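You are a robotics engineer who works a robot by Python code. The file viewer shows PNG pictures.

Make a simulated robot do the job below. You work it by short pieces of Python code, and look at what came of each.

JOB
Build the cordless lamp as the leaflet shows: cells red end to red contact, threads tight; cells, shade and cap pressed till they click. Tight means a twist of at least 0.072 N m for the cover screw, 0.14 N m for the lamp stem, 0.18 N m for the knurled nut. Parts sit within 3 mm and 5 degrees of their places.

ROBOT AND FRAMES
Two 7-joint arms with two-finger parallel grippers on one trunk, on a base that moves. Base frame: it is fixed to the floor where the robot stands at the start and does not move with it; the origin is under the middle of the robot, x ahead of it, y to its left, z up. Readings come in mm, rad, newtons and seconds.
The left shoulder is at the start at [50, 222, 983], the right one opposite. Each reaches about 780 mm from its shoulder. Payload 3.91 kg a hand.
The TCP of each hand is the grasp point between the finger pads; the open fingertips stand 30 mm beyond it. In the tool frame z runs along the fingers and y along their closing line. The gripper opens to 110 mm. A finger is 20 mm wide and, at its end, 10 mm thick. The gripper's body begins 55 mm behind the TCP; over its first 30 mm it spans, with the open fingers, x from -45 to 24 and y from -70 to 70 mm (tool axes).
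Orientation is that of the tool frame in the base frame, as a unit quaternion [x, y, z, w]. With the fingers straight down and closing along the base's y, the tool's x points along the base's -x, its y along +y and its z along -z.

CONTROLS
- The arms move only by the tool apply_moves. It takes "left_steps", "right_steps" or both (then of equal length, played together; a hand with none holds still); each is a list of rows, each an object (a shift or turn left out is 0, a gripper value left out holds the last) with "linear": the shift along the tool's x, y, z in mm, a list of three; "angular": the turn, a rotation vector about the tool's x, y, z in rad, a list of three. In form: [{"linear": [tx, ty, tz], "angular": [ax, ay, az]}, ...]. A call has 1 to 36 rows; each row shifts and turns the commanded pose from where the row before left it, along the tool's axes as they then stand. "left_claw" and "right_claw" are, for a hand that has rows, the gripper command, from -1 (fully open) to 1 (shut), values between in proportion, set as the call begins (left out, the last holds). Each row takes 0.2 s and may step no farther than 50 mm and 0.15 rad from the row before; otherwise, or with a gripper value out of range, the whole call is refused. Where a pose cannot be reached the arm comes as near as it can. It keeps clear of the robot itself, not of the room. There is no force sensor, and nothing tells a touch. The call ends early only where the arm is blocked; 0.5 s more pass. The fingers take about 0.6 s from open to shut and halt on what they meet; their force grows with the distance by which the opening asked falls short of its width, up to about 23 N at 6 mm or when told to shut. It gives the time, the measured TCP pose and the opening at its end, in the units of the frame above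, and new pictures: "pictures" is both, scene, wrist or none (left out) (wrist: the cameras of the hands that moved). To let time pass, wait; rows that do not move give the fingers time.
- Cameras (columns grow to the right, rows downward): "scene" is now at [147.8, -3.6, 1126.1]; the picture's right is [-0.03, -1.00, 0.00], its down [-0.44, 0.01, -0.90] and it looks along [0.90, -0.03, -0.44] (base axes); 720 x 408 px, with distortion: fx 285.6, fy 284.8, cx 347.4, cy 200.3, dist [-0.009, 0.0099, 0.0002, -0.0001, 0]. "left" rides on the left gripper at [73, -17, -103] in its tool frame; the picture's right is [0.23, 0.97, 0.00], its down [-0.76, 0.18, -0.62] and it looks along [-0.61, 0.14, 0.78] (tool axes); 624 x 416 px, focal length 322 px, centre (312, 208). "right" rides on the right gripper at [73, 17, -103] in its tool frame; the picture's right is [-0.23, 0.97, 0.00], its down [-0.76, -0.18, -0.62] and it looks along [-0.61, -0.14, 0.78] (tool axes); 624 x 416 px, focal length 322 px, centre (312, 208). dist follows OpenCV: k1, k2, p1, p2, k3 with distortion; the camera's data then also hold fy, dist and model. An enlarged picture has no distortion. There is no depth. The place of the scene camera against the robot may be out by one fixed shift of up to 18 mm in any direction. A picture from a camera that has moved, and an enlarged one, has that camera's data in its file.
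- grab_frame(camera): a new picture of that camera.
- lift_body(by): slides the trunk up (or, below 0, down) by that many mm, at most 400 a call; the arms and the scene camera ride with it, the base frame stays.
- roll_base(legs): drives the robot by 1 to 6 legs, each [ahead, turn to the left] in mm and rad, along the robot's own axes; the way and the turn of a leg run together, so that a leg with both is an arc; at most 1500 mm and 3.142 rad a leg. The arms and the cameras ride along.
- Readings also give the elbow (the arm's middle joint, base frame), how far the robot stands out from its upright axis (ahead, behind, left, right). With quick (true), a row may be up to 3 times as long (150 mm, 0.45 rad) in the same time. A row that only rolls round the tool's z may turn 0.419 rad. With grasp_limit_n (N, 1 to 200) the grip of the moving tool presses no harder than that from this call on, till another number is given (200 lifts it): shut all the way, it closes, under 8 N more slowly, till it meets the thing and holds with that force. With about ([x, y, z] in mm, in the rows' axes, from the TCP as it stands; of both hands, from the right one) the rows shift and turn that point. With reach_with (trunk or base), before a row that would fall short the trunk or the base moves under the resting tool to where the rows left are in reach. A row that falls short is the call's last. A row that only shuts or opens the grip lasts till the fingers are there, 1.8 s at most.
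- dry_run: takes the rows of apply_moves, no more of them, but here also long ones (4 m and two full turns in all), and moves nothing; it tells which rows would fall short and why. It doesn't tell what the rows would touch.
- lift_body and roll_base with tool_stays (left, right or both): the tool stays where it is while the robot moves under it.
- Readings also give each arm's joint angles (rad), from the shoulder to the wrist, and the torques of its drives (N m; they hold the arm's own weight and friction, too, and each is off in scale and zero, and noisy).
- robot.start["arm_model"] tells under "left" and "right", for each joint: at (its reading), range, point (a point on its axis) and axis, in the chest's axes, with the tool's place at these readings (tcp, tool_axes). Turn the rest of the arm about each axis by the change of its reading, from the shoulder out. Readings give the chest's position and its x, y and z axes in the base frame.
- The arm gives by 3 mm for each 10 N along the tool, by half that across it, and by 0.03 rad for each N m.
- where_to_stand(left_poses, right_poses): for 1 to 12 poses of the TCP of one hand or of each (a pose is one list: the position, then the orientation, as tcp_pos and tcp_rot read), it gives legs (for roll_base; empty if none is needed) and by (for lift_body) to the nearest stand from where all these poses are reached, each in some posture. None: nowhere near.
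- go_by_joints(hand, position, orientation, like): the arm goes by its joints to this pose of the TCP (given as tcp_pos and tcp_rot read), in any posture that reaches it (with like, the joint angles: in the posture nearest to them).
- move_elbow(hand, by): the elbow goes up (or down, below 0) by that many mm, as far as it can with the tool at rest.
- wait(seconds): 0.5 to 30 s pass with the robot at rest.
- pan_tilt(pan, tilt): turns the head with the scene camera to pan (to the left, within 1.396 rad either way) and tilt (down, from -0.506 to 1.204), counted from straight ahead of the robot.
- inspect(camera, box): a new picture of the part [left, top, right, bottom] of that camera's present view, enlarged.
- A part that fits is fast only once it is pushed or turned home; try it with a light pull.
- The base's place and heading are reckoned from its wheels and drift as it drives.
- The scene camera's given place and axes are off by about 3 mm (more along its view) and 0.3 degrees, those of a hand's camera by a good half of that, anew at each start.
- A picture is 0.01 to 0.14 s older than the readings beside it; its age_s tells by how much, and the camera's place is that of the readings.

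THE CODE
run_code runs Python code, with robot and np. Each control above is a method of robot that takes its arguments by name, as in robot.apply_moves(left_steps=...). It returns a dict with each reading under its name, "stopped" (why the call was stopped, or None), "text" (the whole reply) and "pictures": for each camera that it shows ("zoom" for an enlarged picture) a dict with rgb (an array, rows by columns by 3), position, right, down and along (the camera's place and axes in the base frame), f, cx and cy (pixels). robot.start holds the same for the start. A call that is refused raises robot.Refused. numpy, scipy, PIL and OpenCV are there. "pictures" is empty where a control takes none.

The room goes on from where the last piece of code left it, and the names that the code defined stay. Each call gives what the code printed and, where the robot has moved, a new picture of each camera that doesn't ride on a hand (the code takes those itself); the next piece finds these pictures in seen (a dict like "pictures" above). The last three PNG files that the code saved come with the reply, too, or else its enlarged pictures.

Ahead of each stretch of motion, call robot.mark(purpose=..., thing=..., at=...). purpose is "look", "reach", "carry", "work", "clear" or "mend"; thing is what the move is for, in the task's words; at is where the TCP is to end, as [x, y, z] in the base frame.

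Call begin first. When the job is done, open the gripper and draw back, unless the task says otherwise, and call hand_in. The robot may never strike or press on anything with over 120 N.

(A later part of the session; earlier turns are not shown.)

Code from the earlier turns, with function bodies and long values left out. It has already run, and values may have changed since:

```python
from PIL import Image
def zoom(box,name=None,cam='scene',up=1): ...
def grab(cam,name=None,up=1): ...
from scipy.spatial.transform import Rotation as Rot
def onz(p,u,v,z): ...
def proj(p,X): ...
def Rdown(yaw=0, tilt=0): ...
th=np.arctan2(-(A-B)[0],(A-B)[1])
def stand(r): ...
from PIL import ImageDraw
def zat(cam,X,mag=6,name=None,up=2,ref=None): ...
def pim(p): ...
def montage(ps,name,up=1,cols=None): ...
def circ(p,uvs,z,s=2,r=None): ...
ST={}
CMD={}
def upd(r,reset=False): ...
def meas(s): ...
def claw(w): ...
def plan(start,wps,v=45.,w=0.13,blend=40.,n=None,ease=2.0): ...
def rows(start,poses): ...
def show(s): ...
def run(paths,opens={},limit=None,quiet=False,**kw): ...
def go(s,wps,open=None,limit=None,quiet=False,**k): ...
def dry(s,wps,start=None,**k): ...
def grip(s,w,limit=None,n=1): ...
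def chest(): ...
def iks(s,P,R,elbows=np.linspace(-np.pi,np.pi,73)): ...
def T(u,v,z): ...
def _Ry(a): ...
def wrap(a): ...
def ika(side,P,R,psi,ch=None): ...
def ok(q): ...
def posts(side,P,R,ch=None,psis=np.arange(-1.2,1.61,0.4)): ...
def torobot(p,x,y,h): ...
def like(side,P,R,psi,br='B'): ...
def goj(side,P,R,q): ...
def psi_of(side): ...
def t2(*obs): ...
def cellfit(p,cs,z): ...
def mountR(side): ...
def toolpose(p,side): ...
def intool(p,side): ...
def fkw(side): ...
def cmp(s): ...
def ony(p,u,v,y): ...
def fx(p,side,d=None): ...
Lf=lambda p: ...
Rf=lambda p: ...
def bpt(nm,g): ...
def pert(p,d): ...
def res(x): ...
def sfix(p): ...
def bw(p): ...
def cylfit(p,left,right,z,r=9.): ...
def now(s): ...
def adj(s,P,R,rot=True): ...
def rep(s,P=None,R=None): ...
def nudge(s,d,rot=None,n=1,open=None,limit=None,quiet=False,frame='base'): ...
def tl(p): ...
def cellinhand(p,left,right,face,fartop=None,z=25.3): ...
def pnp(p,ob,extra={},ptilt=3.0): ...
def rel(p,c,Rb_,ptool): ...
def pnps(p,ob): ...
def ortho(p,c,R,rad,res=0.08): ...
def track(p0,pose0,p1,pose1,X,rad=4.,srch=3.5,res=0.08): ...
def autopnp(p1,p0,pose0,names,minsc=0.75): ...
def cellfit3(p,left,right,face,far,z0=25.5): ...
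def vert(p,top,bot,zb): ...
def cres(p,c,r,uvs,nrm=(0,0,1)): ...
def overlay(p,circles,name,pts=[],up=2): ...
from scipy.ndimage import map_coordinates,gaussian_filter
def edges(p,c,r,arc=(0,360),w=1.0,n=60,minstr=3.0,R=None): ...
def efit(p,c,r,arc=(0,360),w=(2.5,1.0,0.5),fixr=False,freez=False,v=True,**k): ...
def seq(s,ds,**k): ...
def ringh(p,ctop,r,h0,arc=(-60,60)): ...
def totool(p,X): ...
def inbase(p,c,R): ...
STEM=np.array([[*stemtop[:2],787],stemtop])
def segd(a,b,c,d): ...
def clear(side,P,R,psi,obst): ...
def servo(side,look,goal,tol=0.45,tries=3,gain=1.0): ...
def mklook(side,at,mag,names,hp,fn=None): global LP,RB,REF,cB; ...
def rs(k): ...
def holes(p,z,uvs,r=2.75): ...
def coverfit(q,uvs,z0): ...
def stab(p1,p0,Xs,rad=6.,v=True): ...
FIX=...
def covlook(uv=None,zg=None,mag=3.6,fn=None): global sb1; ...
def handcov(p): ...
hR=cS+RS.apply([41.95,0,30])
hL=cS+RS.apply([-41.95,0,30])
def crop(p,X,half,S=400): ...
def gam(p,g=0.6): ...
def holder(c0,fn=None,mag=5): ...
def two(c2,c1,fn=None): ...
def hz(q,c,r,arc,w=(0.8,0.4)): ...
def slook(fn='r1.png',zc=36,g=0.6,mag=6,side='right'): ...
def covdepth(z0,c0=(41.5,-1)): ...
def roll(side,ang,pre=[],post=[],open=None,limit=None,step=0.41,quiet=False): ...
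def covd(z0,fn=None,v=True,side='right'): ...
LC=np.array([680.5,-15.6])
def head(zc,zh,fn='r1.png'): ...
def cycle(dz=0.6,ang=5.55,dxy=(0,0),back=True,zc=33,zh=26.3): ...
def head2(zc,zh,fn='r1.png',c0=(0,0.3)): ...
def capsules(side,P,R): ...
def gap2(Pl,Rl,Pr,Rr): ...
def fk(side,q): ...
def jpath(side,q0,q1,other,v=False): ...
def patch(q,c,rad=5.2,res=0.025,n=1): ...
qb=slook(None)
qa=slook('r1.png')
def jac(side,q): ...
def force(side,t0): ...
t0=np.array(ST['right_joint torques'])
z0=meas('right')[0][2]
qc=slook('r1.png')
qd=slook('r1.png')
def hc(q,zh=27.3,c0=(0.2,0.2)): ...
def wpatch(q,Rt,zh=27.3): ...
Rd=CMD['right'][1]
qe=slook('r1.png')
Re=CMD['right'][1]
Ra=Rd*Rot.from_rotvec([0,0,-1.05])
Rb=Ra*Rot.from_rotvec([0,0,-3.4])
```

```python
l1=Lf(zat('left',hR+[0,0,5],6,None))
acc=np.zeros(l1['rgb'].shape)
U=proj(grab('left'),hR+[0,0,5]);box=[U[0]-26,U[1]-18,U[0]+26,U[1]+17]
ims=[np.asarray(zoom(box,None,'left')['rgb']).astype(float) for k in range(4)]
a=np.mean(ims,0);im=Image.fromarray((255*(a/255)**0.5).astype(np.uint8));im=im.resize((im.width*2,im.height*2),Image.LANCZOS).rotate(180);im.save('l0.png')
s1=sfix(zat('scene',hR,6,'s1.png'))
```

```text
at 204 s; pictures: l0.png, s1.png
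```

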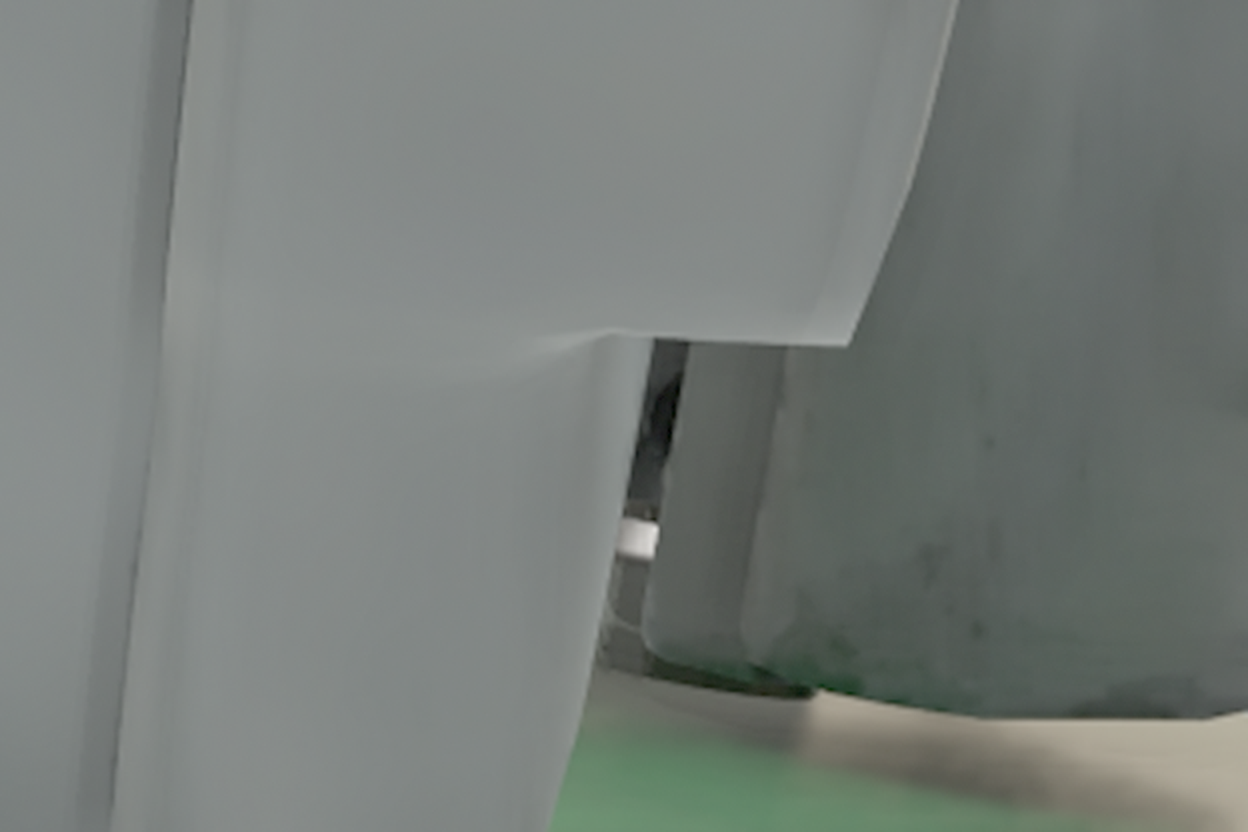

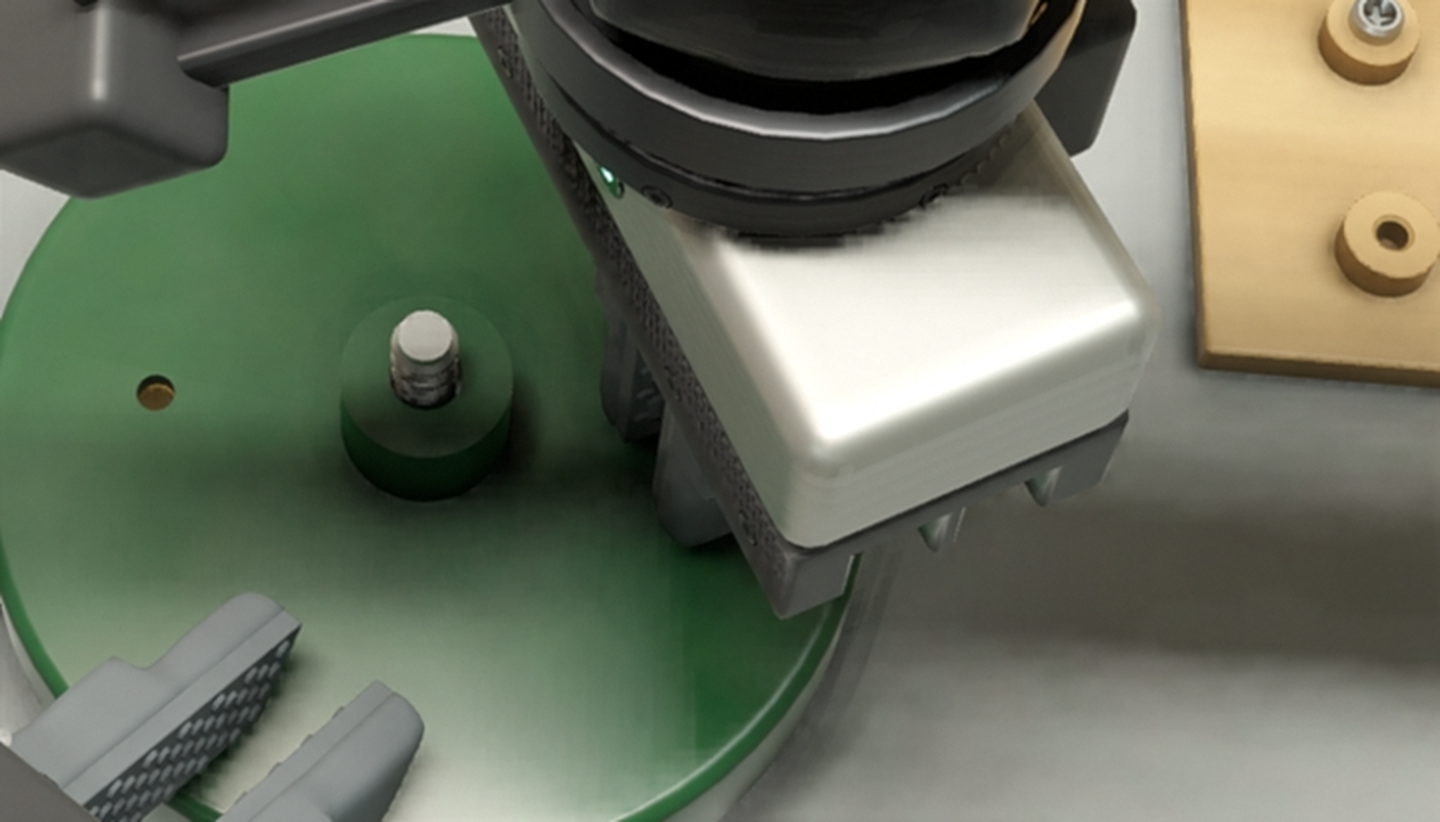

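```python
roll('right',-5.7,pre=[[0,0,0]],open=16)
qs_=[(slook(None),CMD['right'][1])]
roll('right',1.3,pre=[[0,0,0],[0,0.2,0.4]],open=0,step=0.3);qs_.append((slook(None),CMD['right'][1]))
roll('right',1.3,step=0.3);qs_.append((slook(None),CMD['right'][1]))
montage([wpatch(qe,Re)]+[wpatch(*a) for a in qs_],'r0.png',1.2,2)
```

```text
right tcp [667.8 -55.8 842.5] err [ 0.06 -0.77  0.5 ] rot err(mrad) [ 0.14 -7.21  1.73] open 15.5 q [ 1.53  0.51 -2.19  2.01  1.22 -1.02 -2.72] tau [10.94  0.35  5.58  1.6  -0.12  0.09 -0.08] elbow [ 663.  -298.1 1187.9]
right tcp [668.  -56.1 842.4] err [ 0.07 -1.    0.8 ] rot err(mrad) [-4.25 -5.82 -5.69] open 7.5 q [ 1.37  0.58 -2.02  2.    1.15 -1.16 -1.48] tau [ 8.85  0.28  5.21  1.9  -0.05  0.15 -0.08] elbow [ 647.6 -317.3 1157.2]
right tcp [668.  -56.2 842.5] err [ 0.07 -1.1   0.9 ] rot err(mrad) [-2.56 -3.08 -0.32] open 7.5 q [ 1.22  0.63 -1.84  2.    1.1  -1.28 -0.25] tau [ 9.08  1.    5.75  2.43  0.12 -0.08  0.08] elbow [ 630.9 -324.9 1123.9]
head [-0.04  0.11 27.3 ]
head [-0.31  0.23 27.3 ]
head [-0.19  0.11 27.3 ]
head [-0.19  0.17 27.3 ]
at 212 s; pictures: scene, r0.png
```

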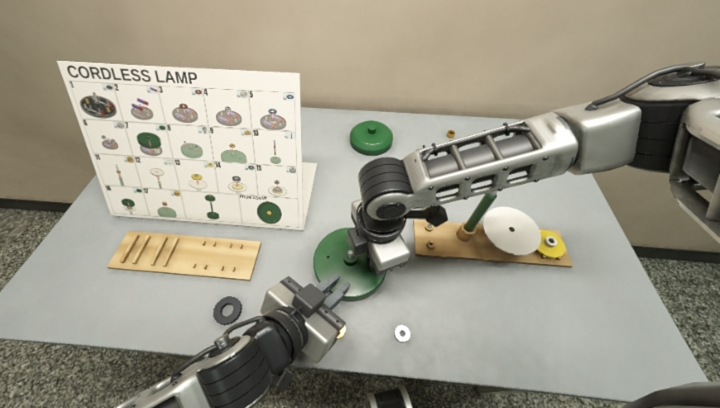

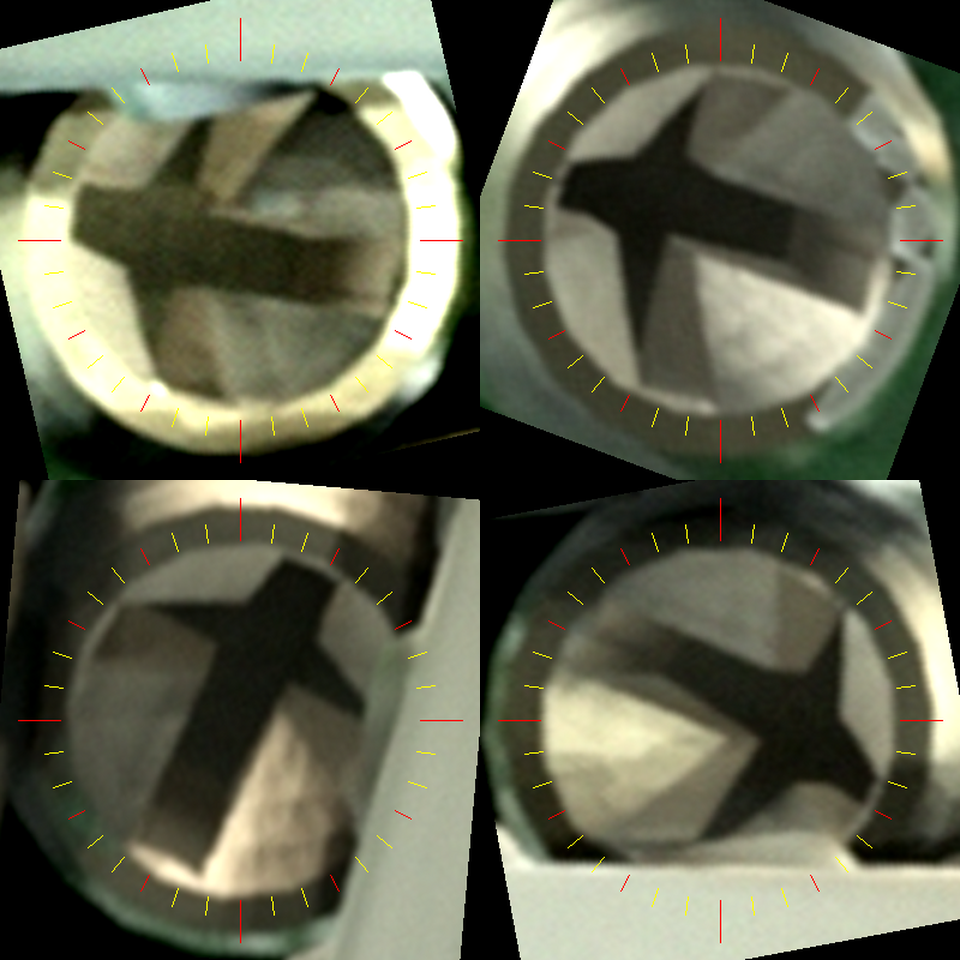

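```python
roll('right',1.3,step=0.3);qs_.append((slook(None),CMD['right'][1]))
montage([wpatch(*a) for a in qs_[-2:]],'r0.png',1.2,2)
```

```text
right tcp [668.1 -55.9 842.4] err [ 0.17 -0.8   0.8 ] rot err(mrad) [-1.5  -2.4  -1.21] open 7.6 q [ 1.06  0.65 -1.64  2.    1.03 -1.41  0.98] tau [ 8.98  2.25  6.03  1.85 -0.32  0.    0.03] elbow [ 611.1 -335.1 1086.8]
head [-0.19  0.17 27.3 ]
head [ 0.23  0.08 27.3 ]
at 213 s; pictures: scene, r0.png
```

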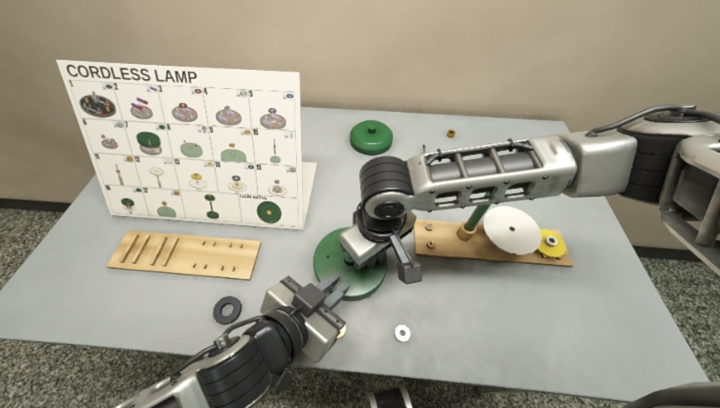

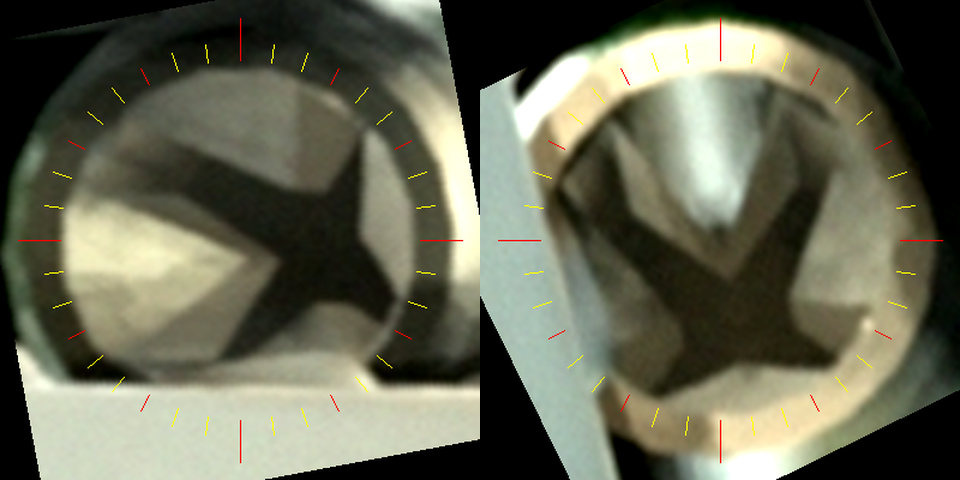

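```python
P,R=CMD['right']
yaw_now=np.degrees(np.arctan2(*(-R.apply([1,0,0]))[[1,0]])-th);print('yaw now',yaw_now)
Rs1=Rdown(th+np.radians(242));Ph=np.r_[FIX[1][:2]+[-0.8,-0.7],862.]
robot.mark(purpose='clear',thing='cover screw',at=[float(P[0]),float(P[1]),float(P[2]+30)])
roll('right',-np.radians(200-yaw_now),pre=[[0,0,0],[0,0,-12],[0,0,-22]],open=20)
print(psi_of('right'))
wps=[(Ph+[-12,28,20],Rs1),(Ph,Rs1)]
pl=plan(CMD['right'],wps,v=35)
for P,R in pl: print(np.round(P),clear('right',P,R,0.25,STEM))
```

```text
yaw now 41.6816709233249
right tcp [668.3 -55.2 875.4] err [ 0.37 -0.1  -0.2 ] rot err(mrad) [-1.92 -2.08  7.2 ] open 19.5 q [ 1.41  0.62 -1.94  2.07  1.22 -1.24 -1.67] tau [ 9.7   0.97  5.74  1.81 -0.16  0.07  0.02] elbow [ 644.5 -323.6 1163.8]
(np.float64(0.14), np.float64(2.4))
[670. -60. 876.] {'upper': 136, 'elbow': 121, 'fore': 88, 'wrist': 144, 'body': 108, 'box': 176, 'cam': 165, 'fing': 164}
[676. -73. 877.] {'upper': 143, 'elbow': 128, 'fore': 83, 'wrist': 129, 'body': 93, 'box': 158, 'cam': 160, 'fing': 149}
[685. -92. 878.] {'upper': 153, 'elbow': 138, 'fore': 77, 'wrist': 110, 'body': 76, 'box': 134, 'cam': 148, 'fing': 130}
[ 693. -110.  879.] {'upper': 163, 'elbow': 148, 'fore': 69, 'wrist': 91, 'body': 60, 'box': 110, 'cam': 136, 'fing': 111}
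[ 701. -128.  880.] {'upper': 174, 'elbow': 159, 'fore': 61, 'wrist': 72, 'body': 48, 'box': 86, 'cam': 123, 'fing': 92}
[ 709. -147.  881.] {'upper': 184, 'elbow': 169, 'fore': 53, 'wrist': 54, 'body': 40, 'box': 62, 'cam': 111, 'fing': 74}
[ 718. -166.  879.] {'upper': 192, 'elbow': 178, 'fore': 42, 'wrist': 36, 'body': 34, 'box': 38, 'cam': 97, 'fing': 56}
[ 726. -185.  867.] {'upper': 194, 'elbow': 180, 'fore': 24, 'wrist': 20, 'body': 27, 'box': 19, 'cam': 82, 'fing': 40}
[ 729. -191.  862.] {'upper': 195, 'elbow': 180, 'fore': 17, 'wrist': 15, 'body': 24, 'box': 12, 'cam': 78, 'fing': 35}
at 216 s; pictures: scene
```

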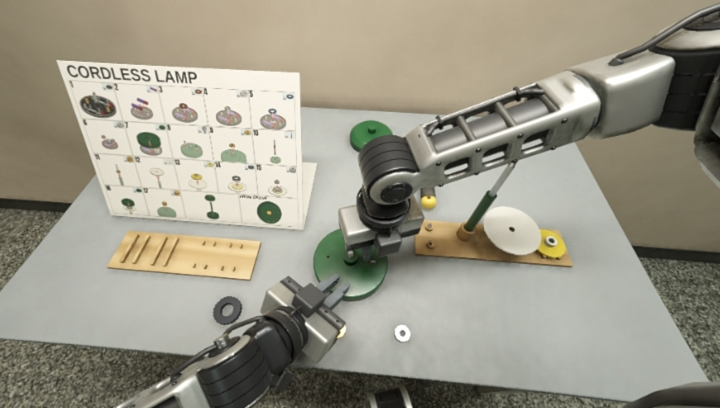

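```python
robot.mark(purpose='reach',thing='cover screw',at=[float(FIX[1][0]),float(FIX[1][1]),827.])
run({'right':pl})
print(psi_of('right'))
P,R=CMD['right']
for psi in (0.3,0.4,0.5,0.6,0.7,0.8): print(psi,clear('right',P-[0,0,35],R,psi,STEM)['fore'],like('right',P,R,psi),ika('right',P,R,psi)[1])
pr=Rf(grab('right','r0.png',2))
s1=sfix(zat('scene',hR,6,'s1.png'))
```

```text
right tcp [ 730.8 -191.5  863.3] err [ 1.78 -0.29  1.3 ] rot err(mrad) [ 0.79 -1.84  4.64] open 19.5 q [ 1.52  0.94 -2.07  1.9   1.34 -1.07 -2.91] tau [ 9.67  1.59  6.04  1.41 -0.17  0.02 -0.02] elbow [ 585.  -396.2 1193.3]
(np.float64(0.32), np.float64(3.0))
0.3 -8 [ 1.5   0.95 -2.04  1.9   1.34 -1.09 -2.91] [ 584.51 -399.95 1189.51]
0.4 -4 [ 1.61  0.91 -2.19  1.9   1.38 -1.01 -2.89] [ 594.12 -392.72 1208.73]
0.5 -1 [ 1.71  0.86 -2.33  1.9   1.43 -0.93 -2.87] [ 603.47 -383.37 1227.15]
0.6 3 [ 1.79  0.8  -2.45  1.9   1.48 -0.84 -2.86] [ 612.46 -372.01 1244.59]
0.7 6 [ 1.86  0.74 -2.55  1.9   1.53 -0.76 -2.85] [ 621.01 -358.76 1260.88]
0.8 10 [ 1.91  0.67 -2.65  1.9   1.58 -0.68 -2.85] [ 629.03 -343.74 1275.84]
at 219 s; pictures: scene, r0.png, s1.png
```

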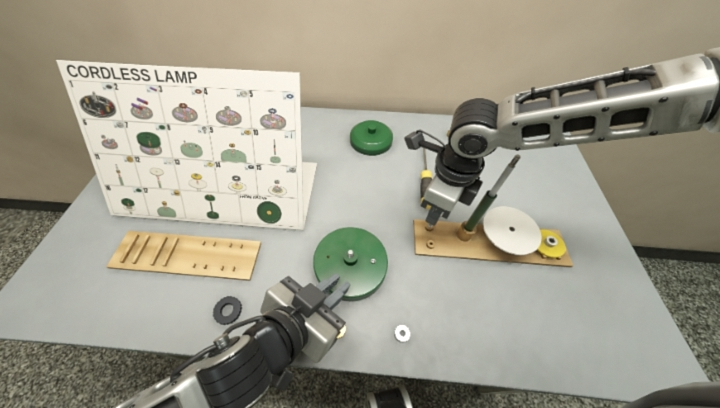

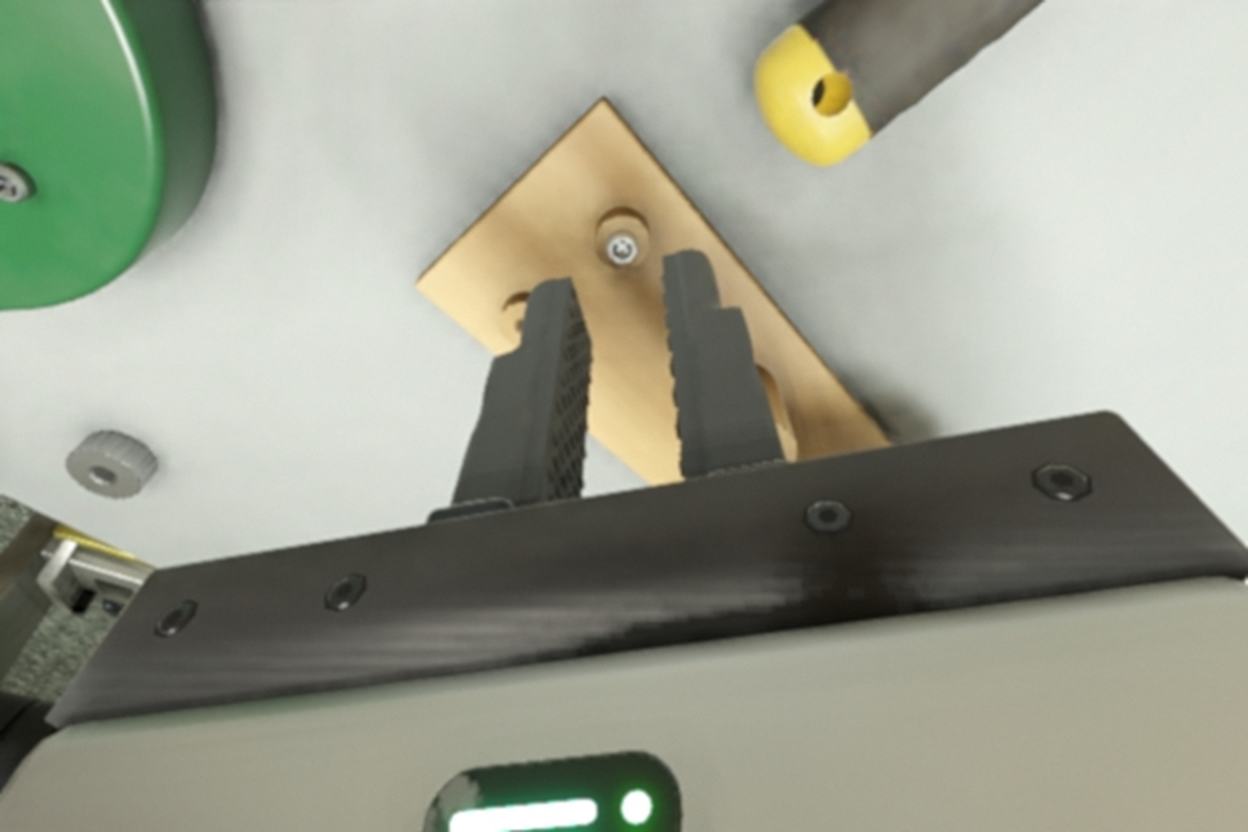

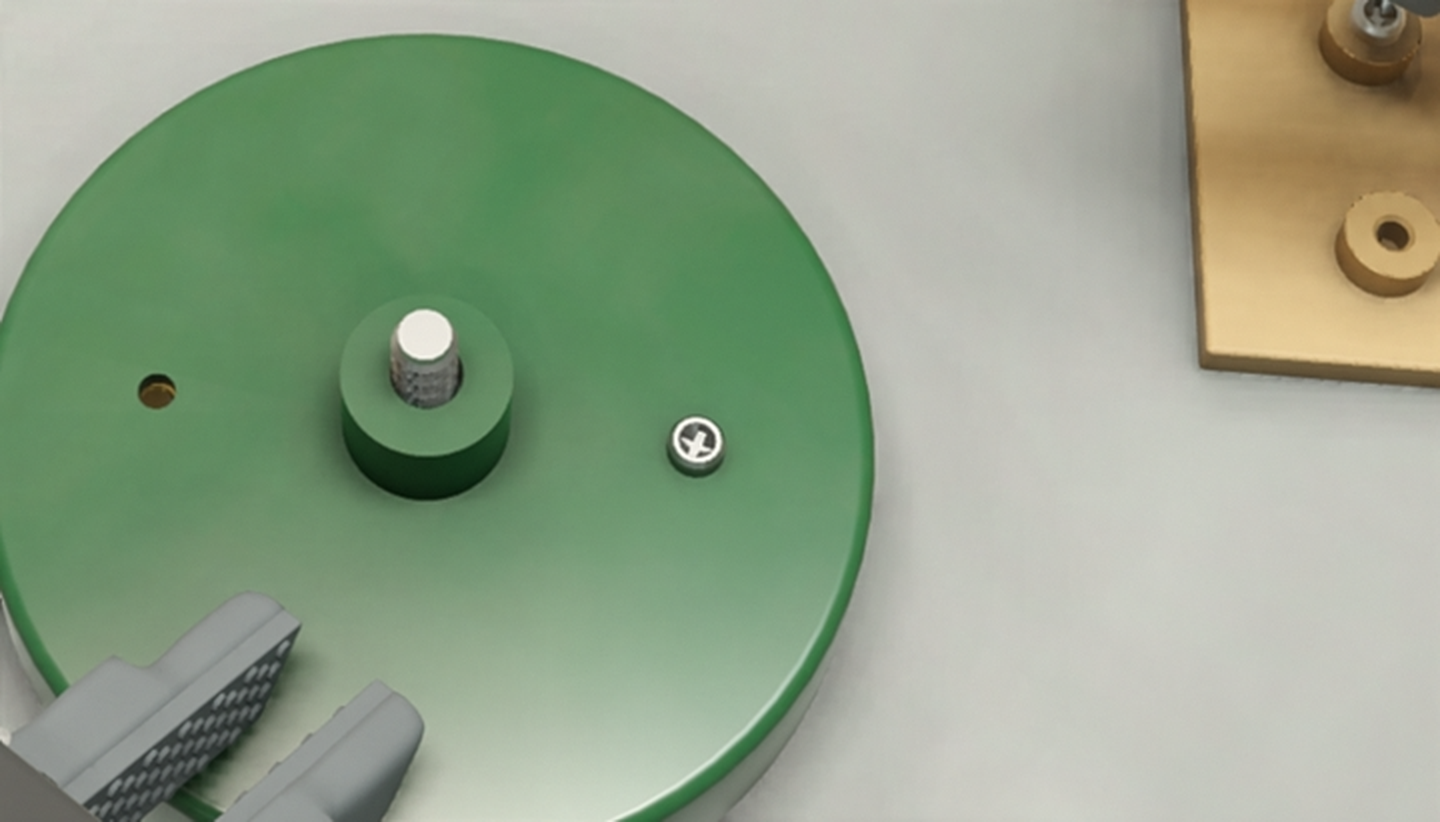

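```python
r=robot.move_elbow(hand='right',by=58);upd(r);print(r['stopped']);show('right');print(psi_of('right'))
h=Rf(zat('right',FIX[1],5,None));q=tl(h)
c0=totool(h,FIX[1]-[0,0,3.5])
a=efit(q,c0,8,w=(2,1.2,0.6,0.35));k=8/a[1];print('by radius',q['position']+(a[0]-q['position'])*k)
overlay(q,[a],'r1.png')
```

```text
None
right tcp [ 731.3 -191.1  863.7] err [2.28 0.11 1.7 ] rot err(mrad) [ 0.53 -6.3   4.64] open 19.5 q [ 1.82  0.77 -2.5   1.9   1.5  -0.8  -2.86] tau [10.44 -0.7   5.    0.46  0.01  0.09 -0.04] elbow [ 618.3 -366.8 1252.3]
(np.float64(0.64), np.float64(2.4))
efit [ 0.38 -1.21 65.12] r 6.777 n 36 inl 16 med 1.71
by radius [-12.61  -4.44  96.02]
at 220 s; pictures: scene, r1.png
```

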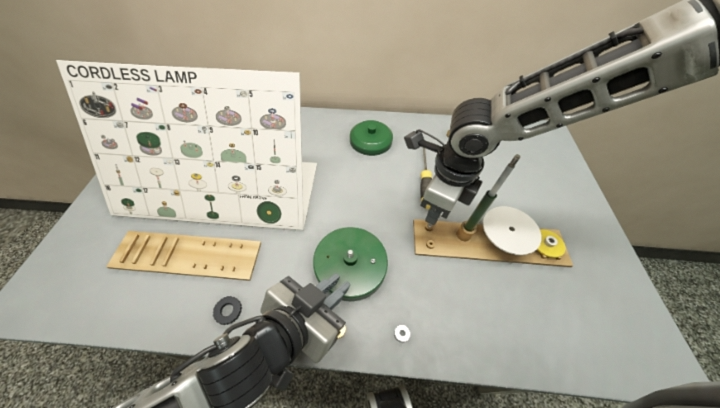

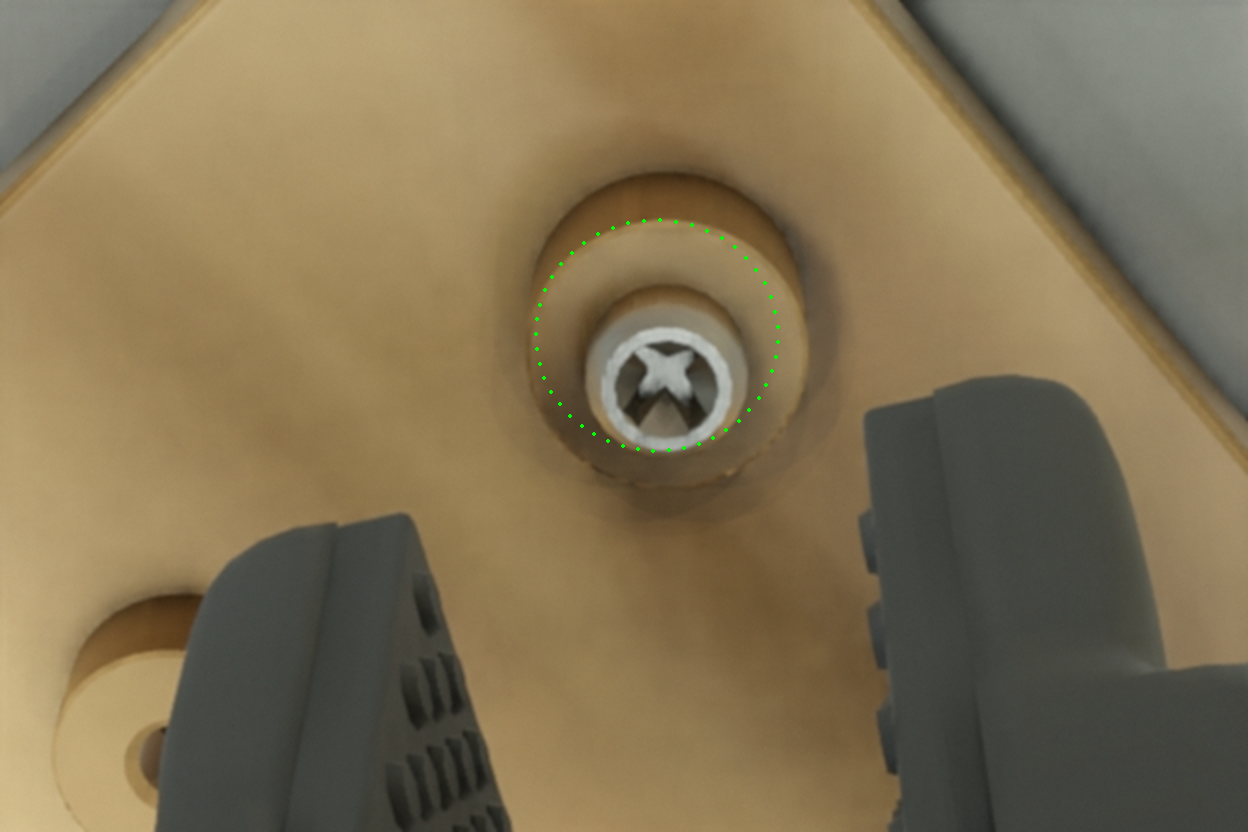

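```python
c0=onz(q,668/2,353/2,67.8)
a=efit(q,c0,8,w=(0.6,0.35));k=8/a[1];print('by radius',q['position']+(a[0]-q['position'])*k)
c1=onz(q,172/2,760/2,67.8)
b=efit(q,c1,8,arc=(200,350),w=(1.2,0.6,0.35),fixr=True);b2=efit(q,c1,8,arc=(10,160),w=(1.2,0.6,0.35),fixr=True)
print(np.linalg.norm(a[0]-b[0]),np.linalg.norm(a[0]-b2[0]))
overlay(q,[a,b,b2],'r1.png')
```

```text
efit [-2.01 -1.2  67.8 ] r 8.043 n 59 inl 44 med 0.46
by radius [-1.61 -1.1  66.87]
efit [-21.2  -36.87  67.8 ] r 8 n 20 inl 18 med 0.53
efit [-19.48 -36.91  67.8 ] r 8 n 6 inl 3 med 1.43
40.50256720321539 39.76075617683202
at 220 s; pictures: r1.png
```

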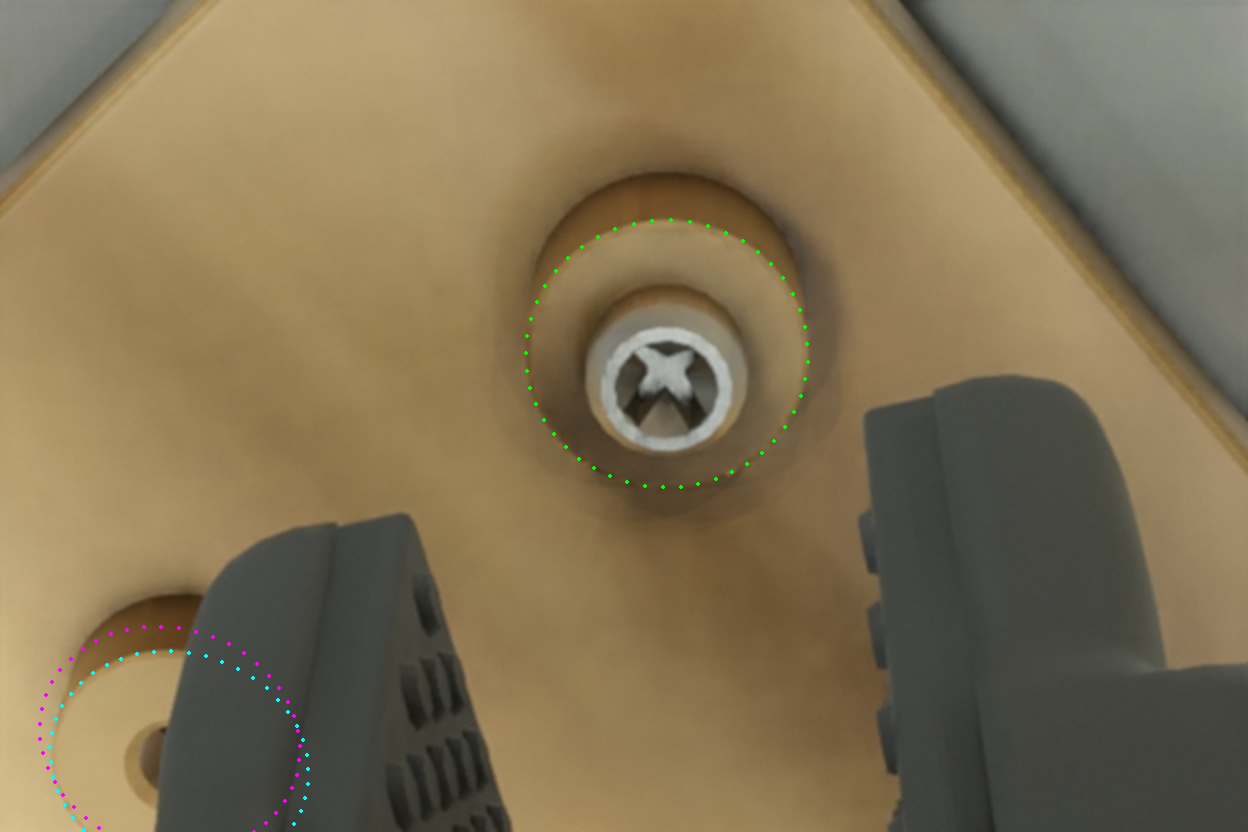

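```python
nudge('right',[-1.4,-1.15,34.7],n=5,frame='tool')
print(psi_of('right'))
q=slook(None,zc=30);c=hc(q,26.8);print('head',c)
a=efit(q,c+[0,0,4.5],8,w=(0.8,0.5,0.3));k=8/a[1];print('by radius',q['position']+(a[0]-q['position'])*k)
overlay(q,[a,(c,3.58)],'r1.png')
```

```text
right tcp [ 728.  -190.7  827.8] err [0.78 0.73 0.5 ] rot err(mrad) [-0.26 -4.47  4.64] open 19.5 q [ 1.63  0.81 -2.36  1.84  1.38 -0.85 -2.85] tau [10.1   0.25  5.24  0.59 -0.05  0.15 -0.07] elbow [ 613.7 -375.3 1207.3]
(np.float64(0.54), np.float64(2.5))
head [ 1.76  1.76 26.8 ]
efit [ 1.94  1.06 31.3 ] r 7.99 n 54 inl 40 med 0.42
by radius [ 1.86  1.04 31.46]
at 221 s; pictures: scene, r1.png
```

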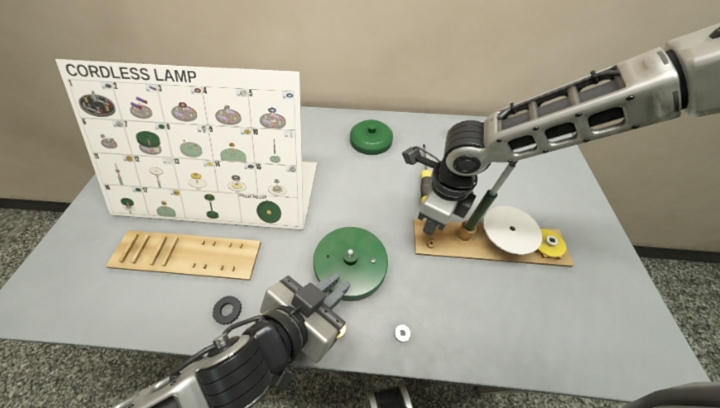

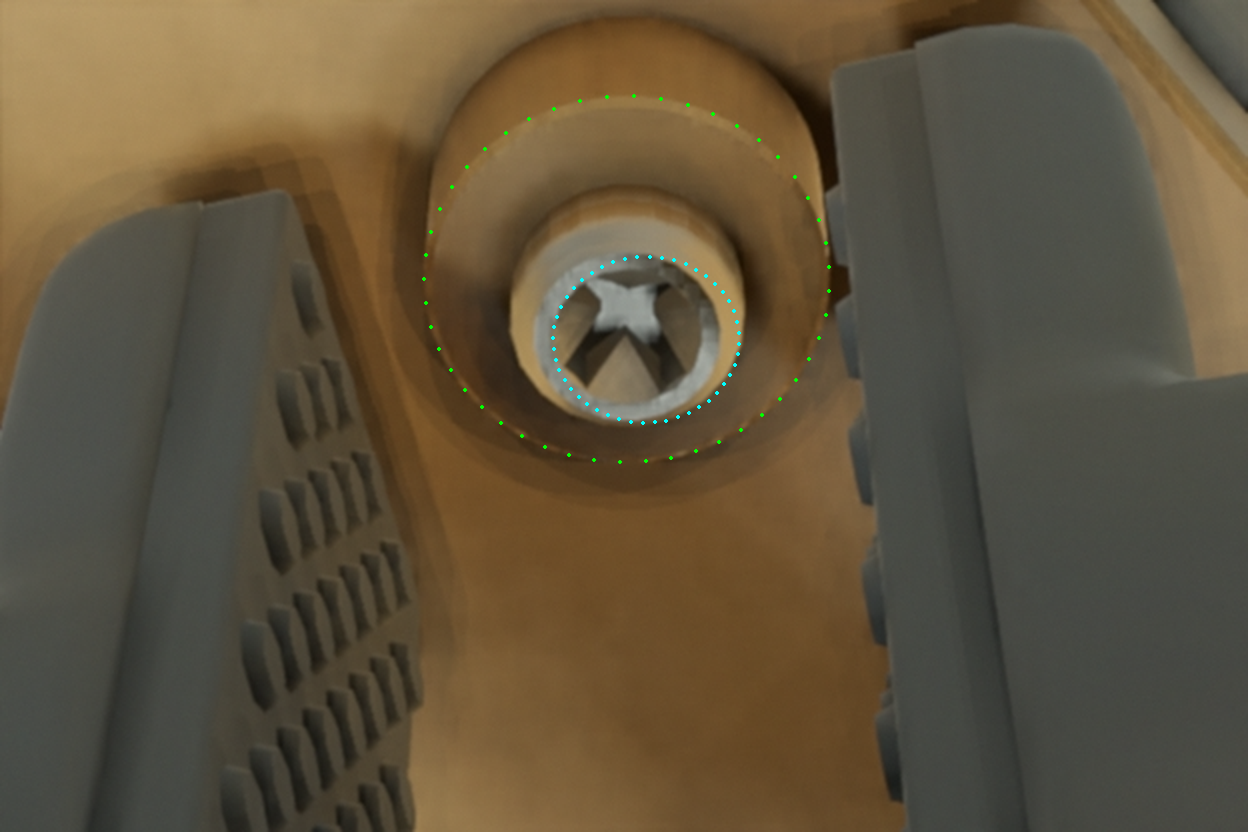

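```python
nudge('right',[1.45,0.8,0.1],n=1,frame='tool')
print(psi_of('right'))
q=slook(None,zc=30)
a=efit(q,[0.3,0.2,31.3],8,w=(1.2,0.6,0.3));k=8/a[1];print('by radius',q['position']+(a[0]-q['position'])*k)
if np.linalg.norm(a[0][:2]-[0.2,0.1])<0.8:
    grip('right',0,limit=200)
q=slook('r1.png',zc=30)
s1=sfix(zat('scene',STEM[1]-[0,0,30],4,'s1.png'))
```

```text
right tcp [ 728.2 -192.2  827.7] err [-0.6  -1.26  0.5 ] rot err(mrad) [-0.26 -4.47  4.64] open 19.5 q [ 1.6   0.83 -2.31  1.83  1.37 -0.87 -2.86] tau [10.05  0.46  5.31  0.55 -0.17  0.11 -0.09] elbow [ 608.1 -377.3 1206.7]
(np.float64(0.52), np.float64(2.7))
efit [ 0.85 -0.42 31.3 ] r 7.989 n 58 inl 47 med 0.48
by radius [ 0.75 -0.45 31.49]
at 222 s; pictures: scene, r1.png, s1.png
```

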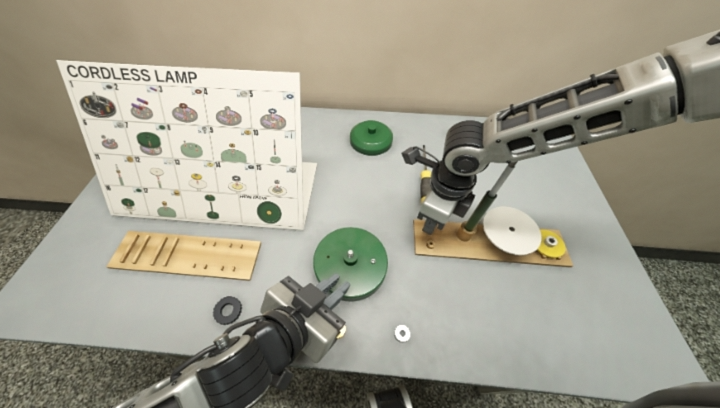

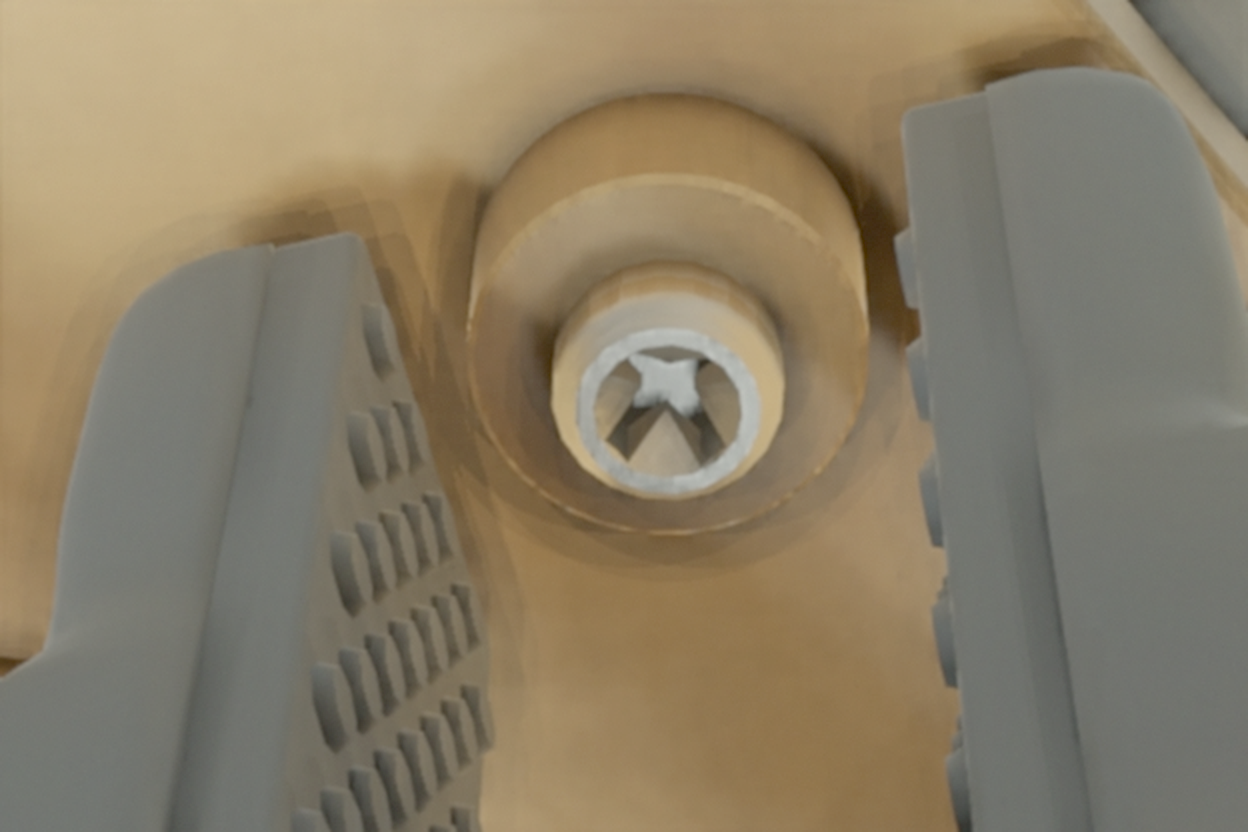

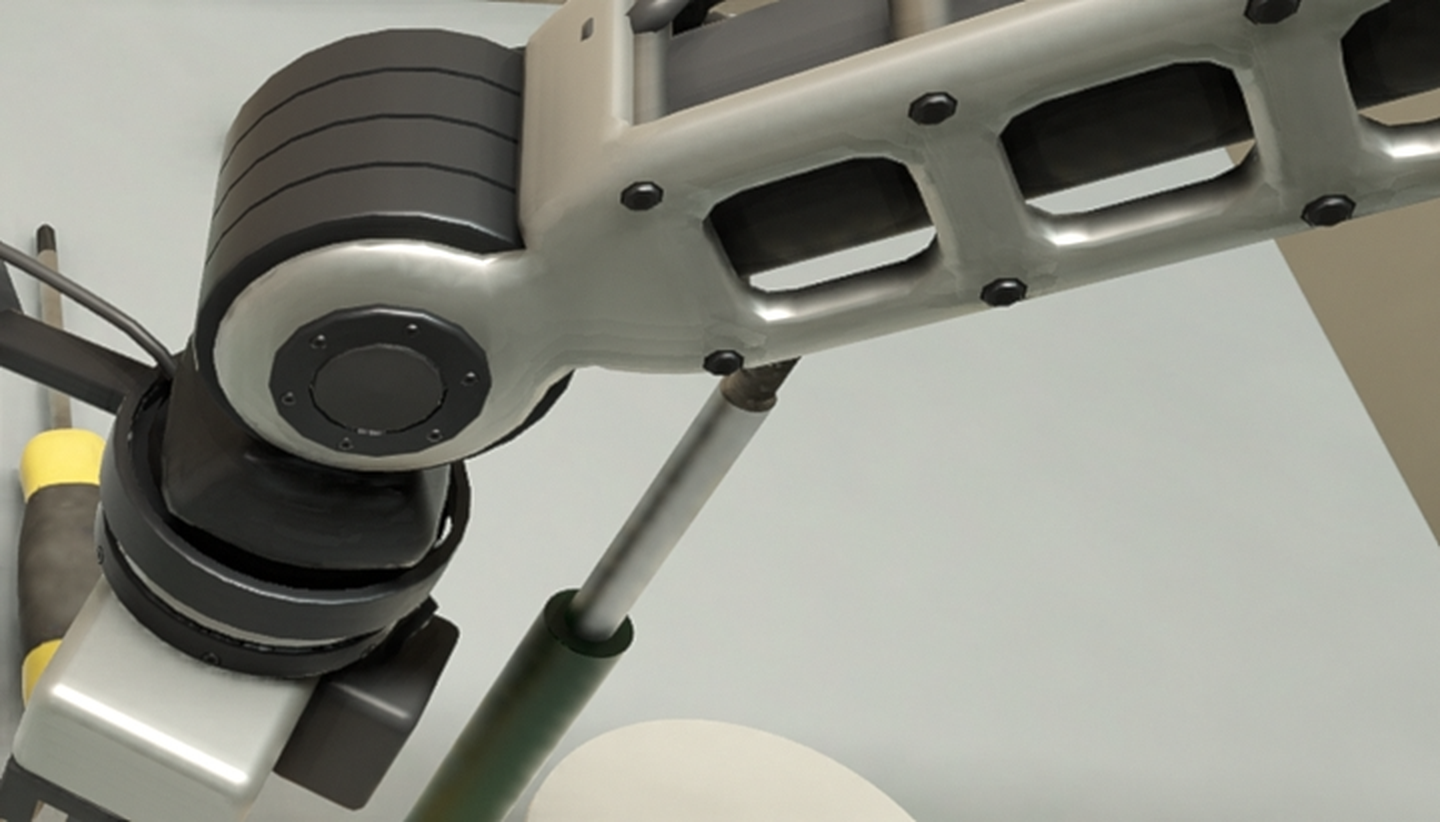

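```python
nudge('right',[0.3,-0.3,0.0],n=1,frame='tool',open=0,limit=25)
q=slook('r0.png',zc=30)
print(ST['right_opening'])
Pl,Rl=CMD['left'];tipc=Pl+Rl.apply([10,0,30]);Rl2=Rdown(th+np.radians(-32),np.radians(64));Pl2=tipc-Rl2.apply([10,0,30])+[0,0,0.3]
print(min(gap2(Pl2+[0,0,5],Rl2,np.r_[hL[:2],841.],Rdown(a)) for a in np.arange(0,6.28,0.15)))
dry('left',[(Pl2,Rl2)])
# where the left hole is now
sB=sfix(zat('scene',hL,6,None));Hs=efit(sB,hL,3.0,w=(2,1,0.4));print(hL)
for yd in (265,275,285): print(yd,like('right',np.r_[hL[:2],850],Rdown(th+np.radians(yd)),0.36))
```

```text
right tcp [ 729.2 -190.9  826.6] err [ 0.41 -0.39 -0.6 ] rot err(mrad) [-0.26 -4.47  4.64] open 7.6 q [ 1.59  0.84 -2.29  1.84  1.36 -0.89 -2.86] tau [10.77  0.96  5.48  1.03 -0.05  0.01 -0.04] elbow [ 609.8 -378.8 1205. ]
7.6
(22, 'box', 'body')
3 every row is in reach
efit [693.88  23.66 808.93] r 2.912 n 60 inl 60 med 0.11
[692.21  24.5  808.93]
265 [ 1.54  0.25 -2.13  1.79  1.4  -1.03 -2.73]
275 [ 1.54  0.25 -2.13  1.79  1.4  -1.03 -2.9 ]
285 [ 1.54  0.25 -2.13  1.79  1.4  -1.03 -3.08]
at 222 s; pictures: scene, r0.png
```

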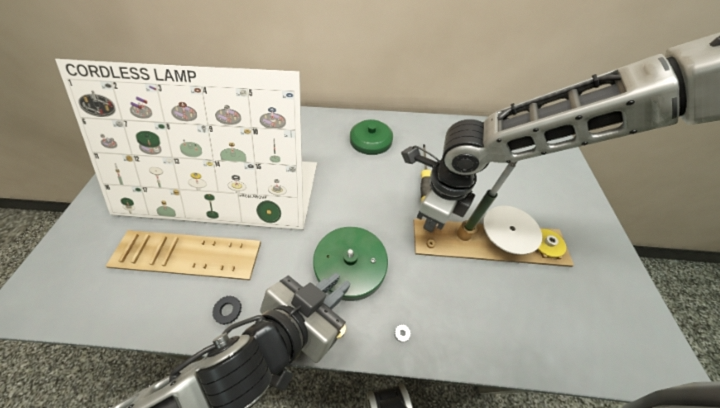

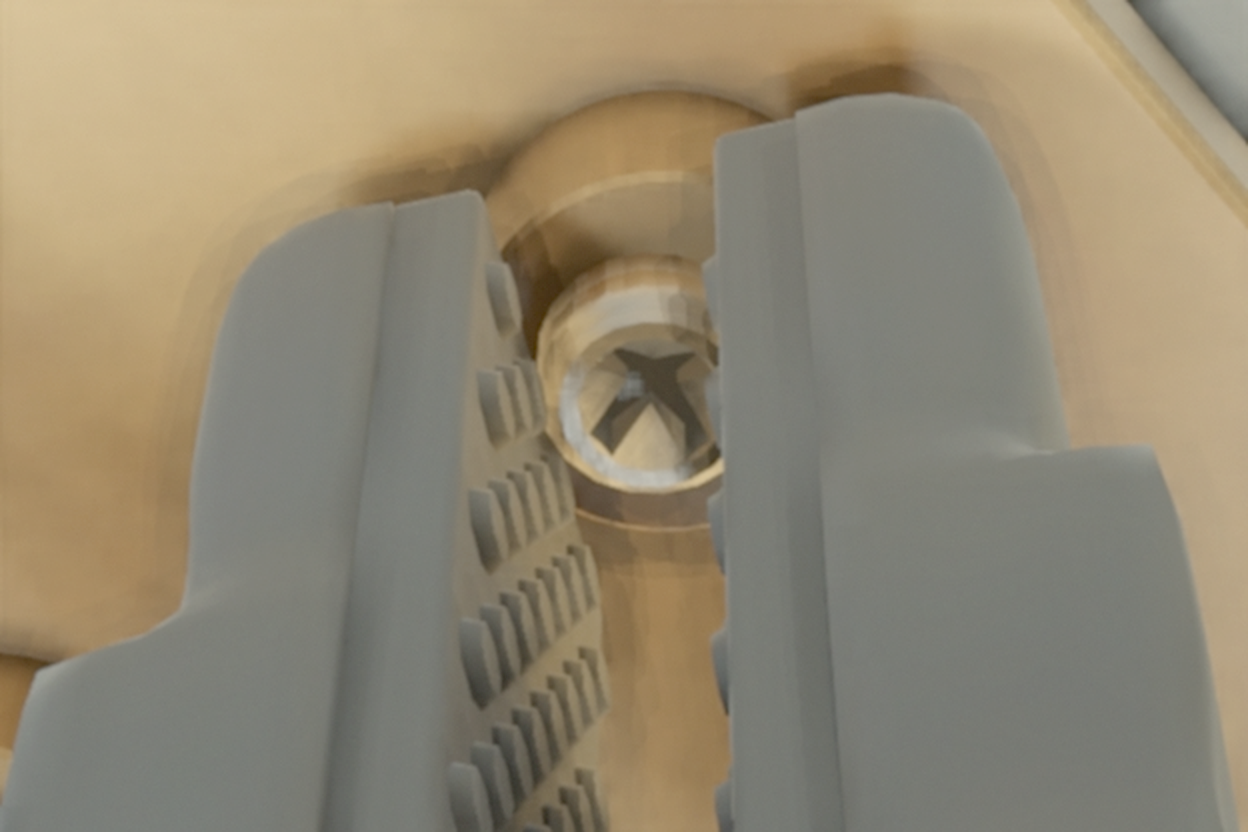

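```python
Pg,Rg=CMD['right']
Ph=np.array([691.7,25.2,857.]);Rh=Rdown(th+np.radians(268))
robot.mark(purpose='carry',thing='cover screw',at=[float(Ph[0]),float(Ph[1]),845.])
pl=[(Pg+[0,0,d],Rg) for d in (2,6,13)]
pl+=plan(pl[-1],[(Pg+[0,10,62],Rg),(Ph+[3,0,42],Rh),(Ph,Rh)],v=30,blend=22,ease=1.5)
for P,R in pl: print(np.round(P),round(np.linalg.norm(P[:2]-LC)),end=' | ')
pll=[(tipc-(Rl*Rot.from_rotvec((Rl.inv()*Rl2).as_rotvec()*f)).apply([10,0,30])+[0,0,0.3*f],Rl*Rot.from_rotvec((Rl.inv()*Rl2).as_rotvec()*f)) for f in np.linspace(0,1,9)[1:]]
run({'right':pl,'left':pll})
q=slook('r1.png',zc=39)
pw=Rf(grab('right','r0.png',2))
```

```text
[ 729. -191.  829.] 181 | [ 729. -191.  833.] 181 | [ 729. -191.  840.] 181 | [ 729. -189.  849.] 180 | [ 729. -182.  876.] 173 | [ 726. -165.  890.] 156 | [ 722. -137.  891.] 128 | [ 717. -109.  893.] 101 | [712. -82. 894.] 73 | [708. -54. 895.] 47 | [703. -26. 897.] 25 | [699.   2. 898.] 25 | [695.  22. 892.] 41 | [692.  25. 866.] 42 | [692.  25. 857.] 42 | right tcp [690.1  24.2 854.9] err [-1.6 -1.  -2.1] rot err(mrad) [ 4.73 -6.46 -1.07] open 7.6 q [ 1.49  0.28 -2.07  1.81  1.35 -1.08 -2.77] tau [10.96  0.24  5.66  0.54 -0.11  0.13 -0.07] elbow [ 684.8 -230.9 1180.5]
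left tcp [617.6  29.  830.7] err [-1.15  0.02  5.26] rot err(mrad) [ -9.55 -13.58   1.11] open 11.8 q [-0.03  0.56 -1.13  2.02 -0.47 -0.48  0.75] tau [-0.4   3.4  -1.33  1.5   0.31 -1.07  0.09] elbow [381.9 414.8 951.2]
at 226 s; pictures: scene, r1.png, r0.png
```

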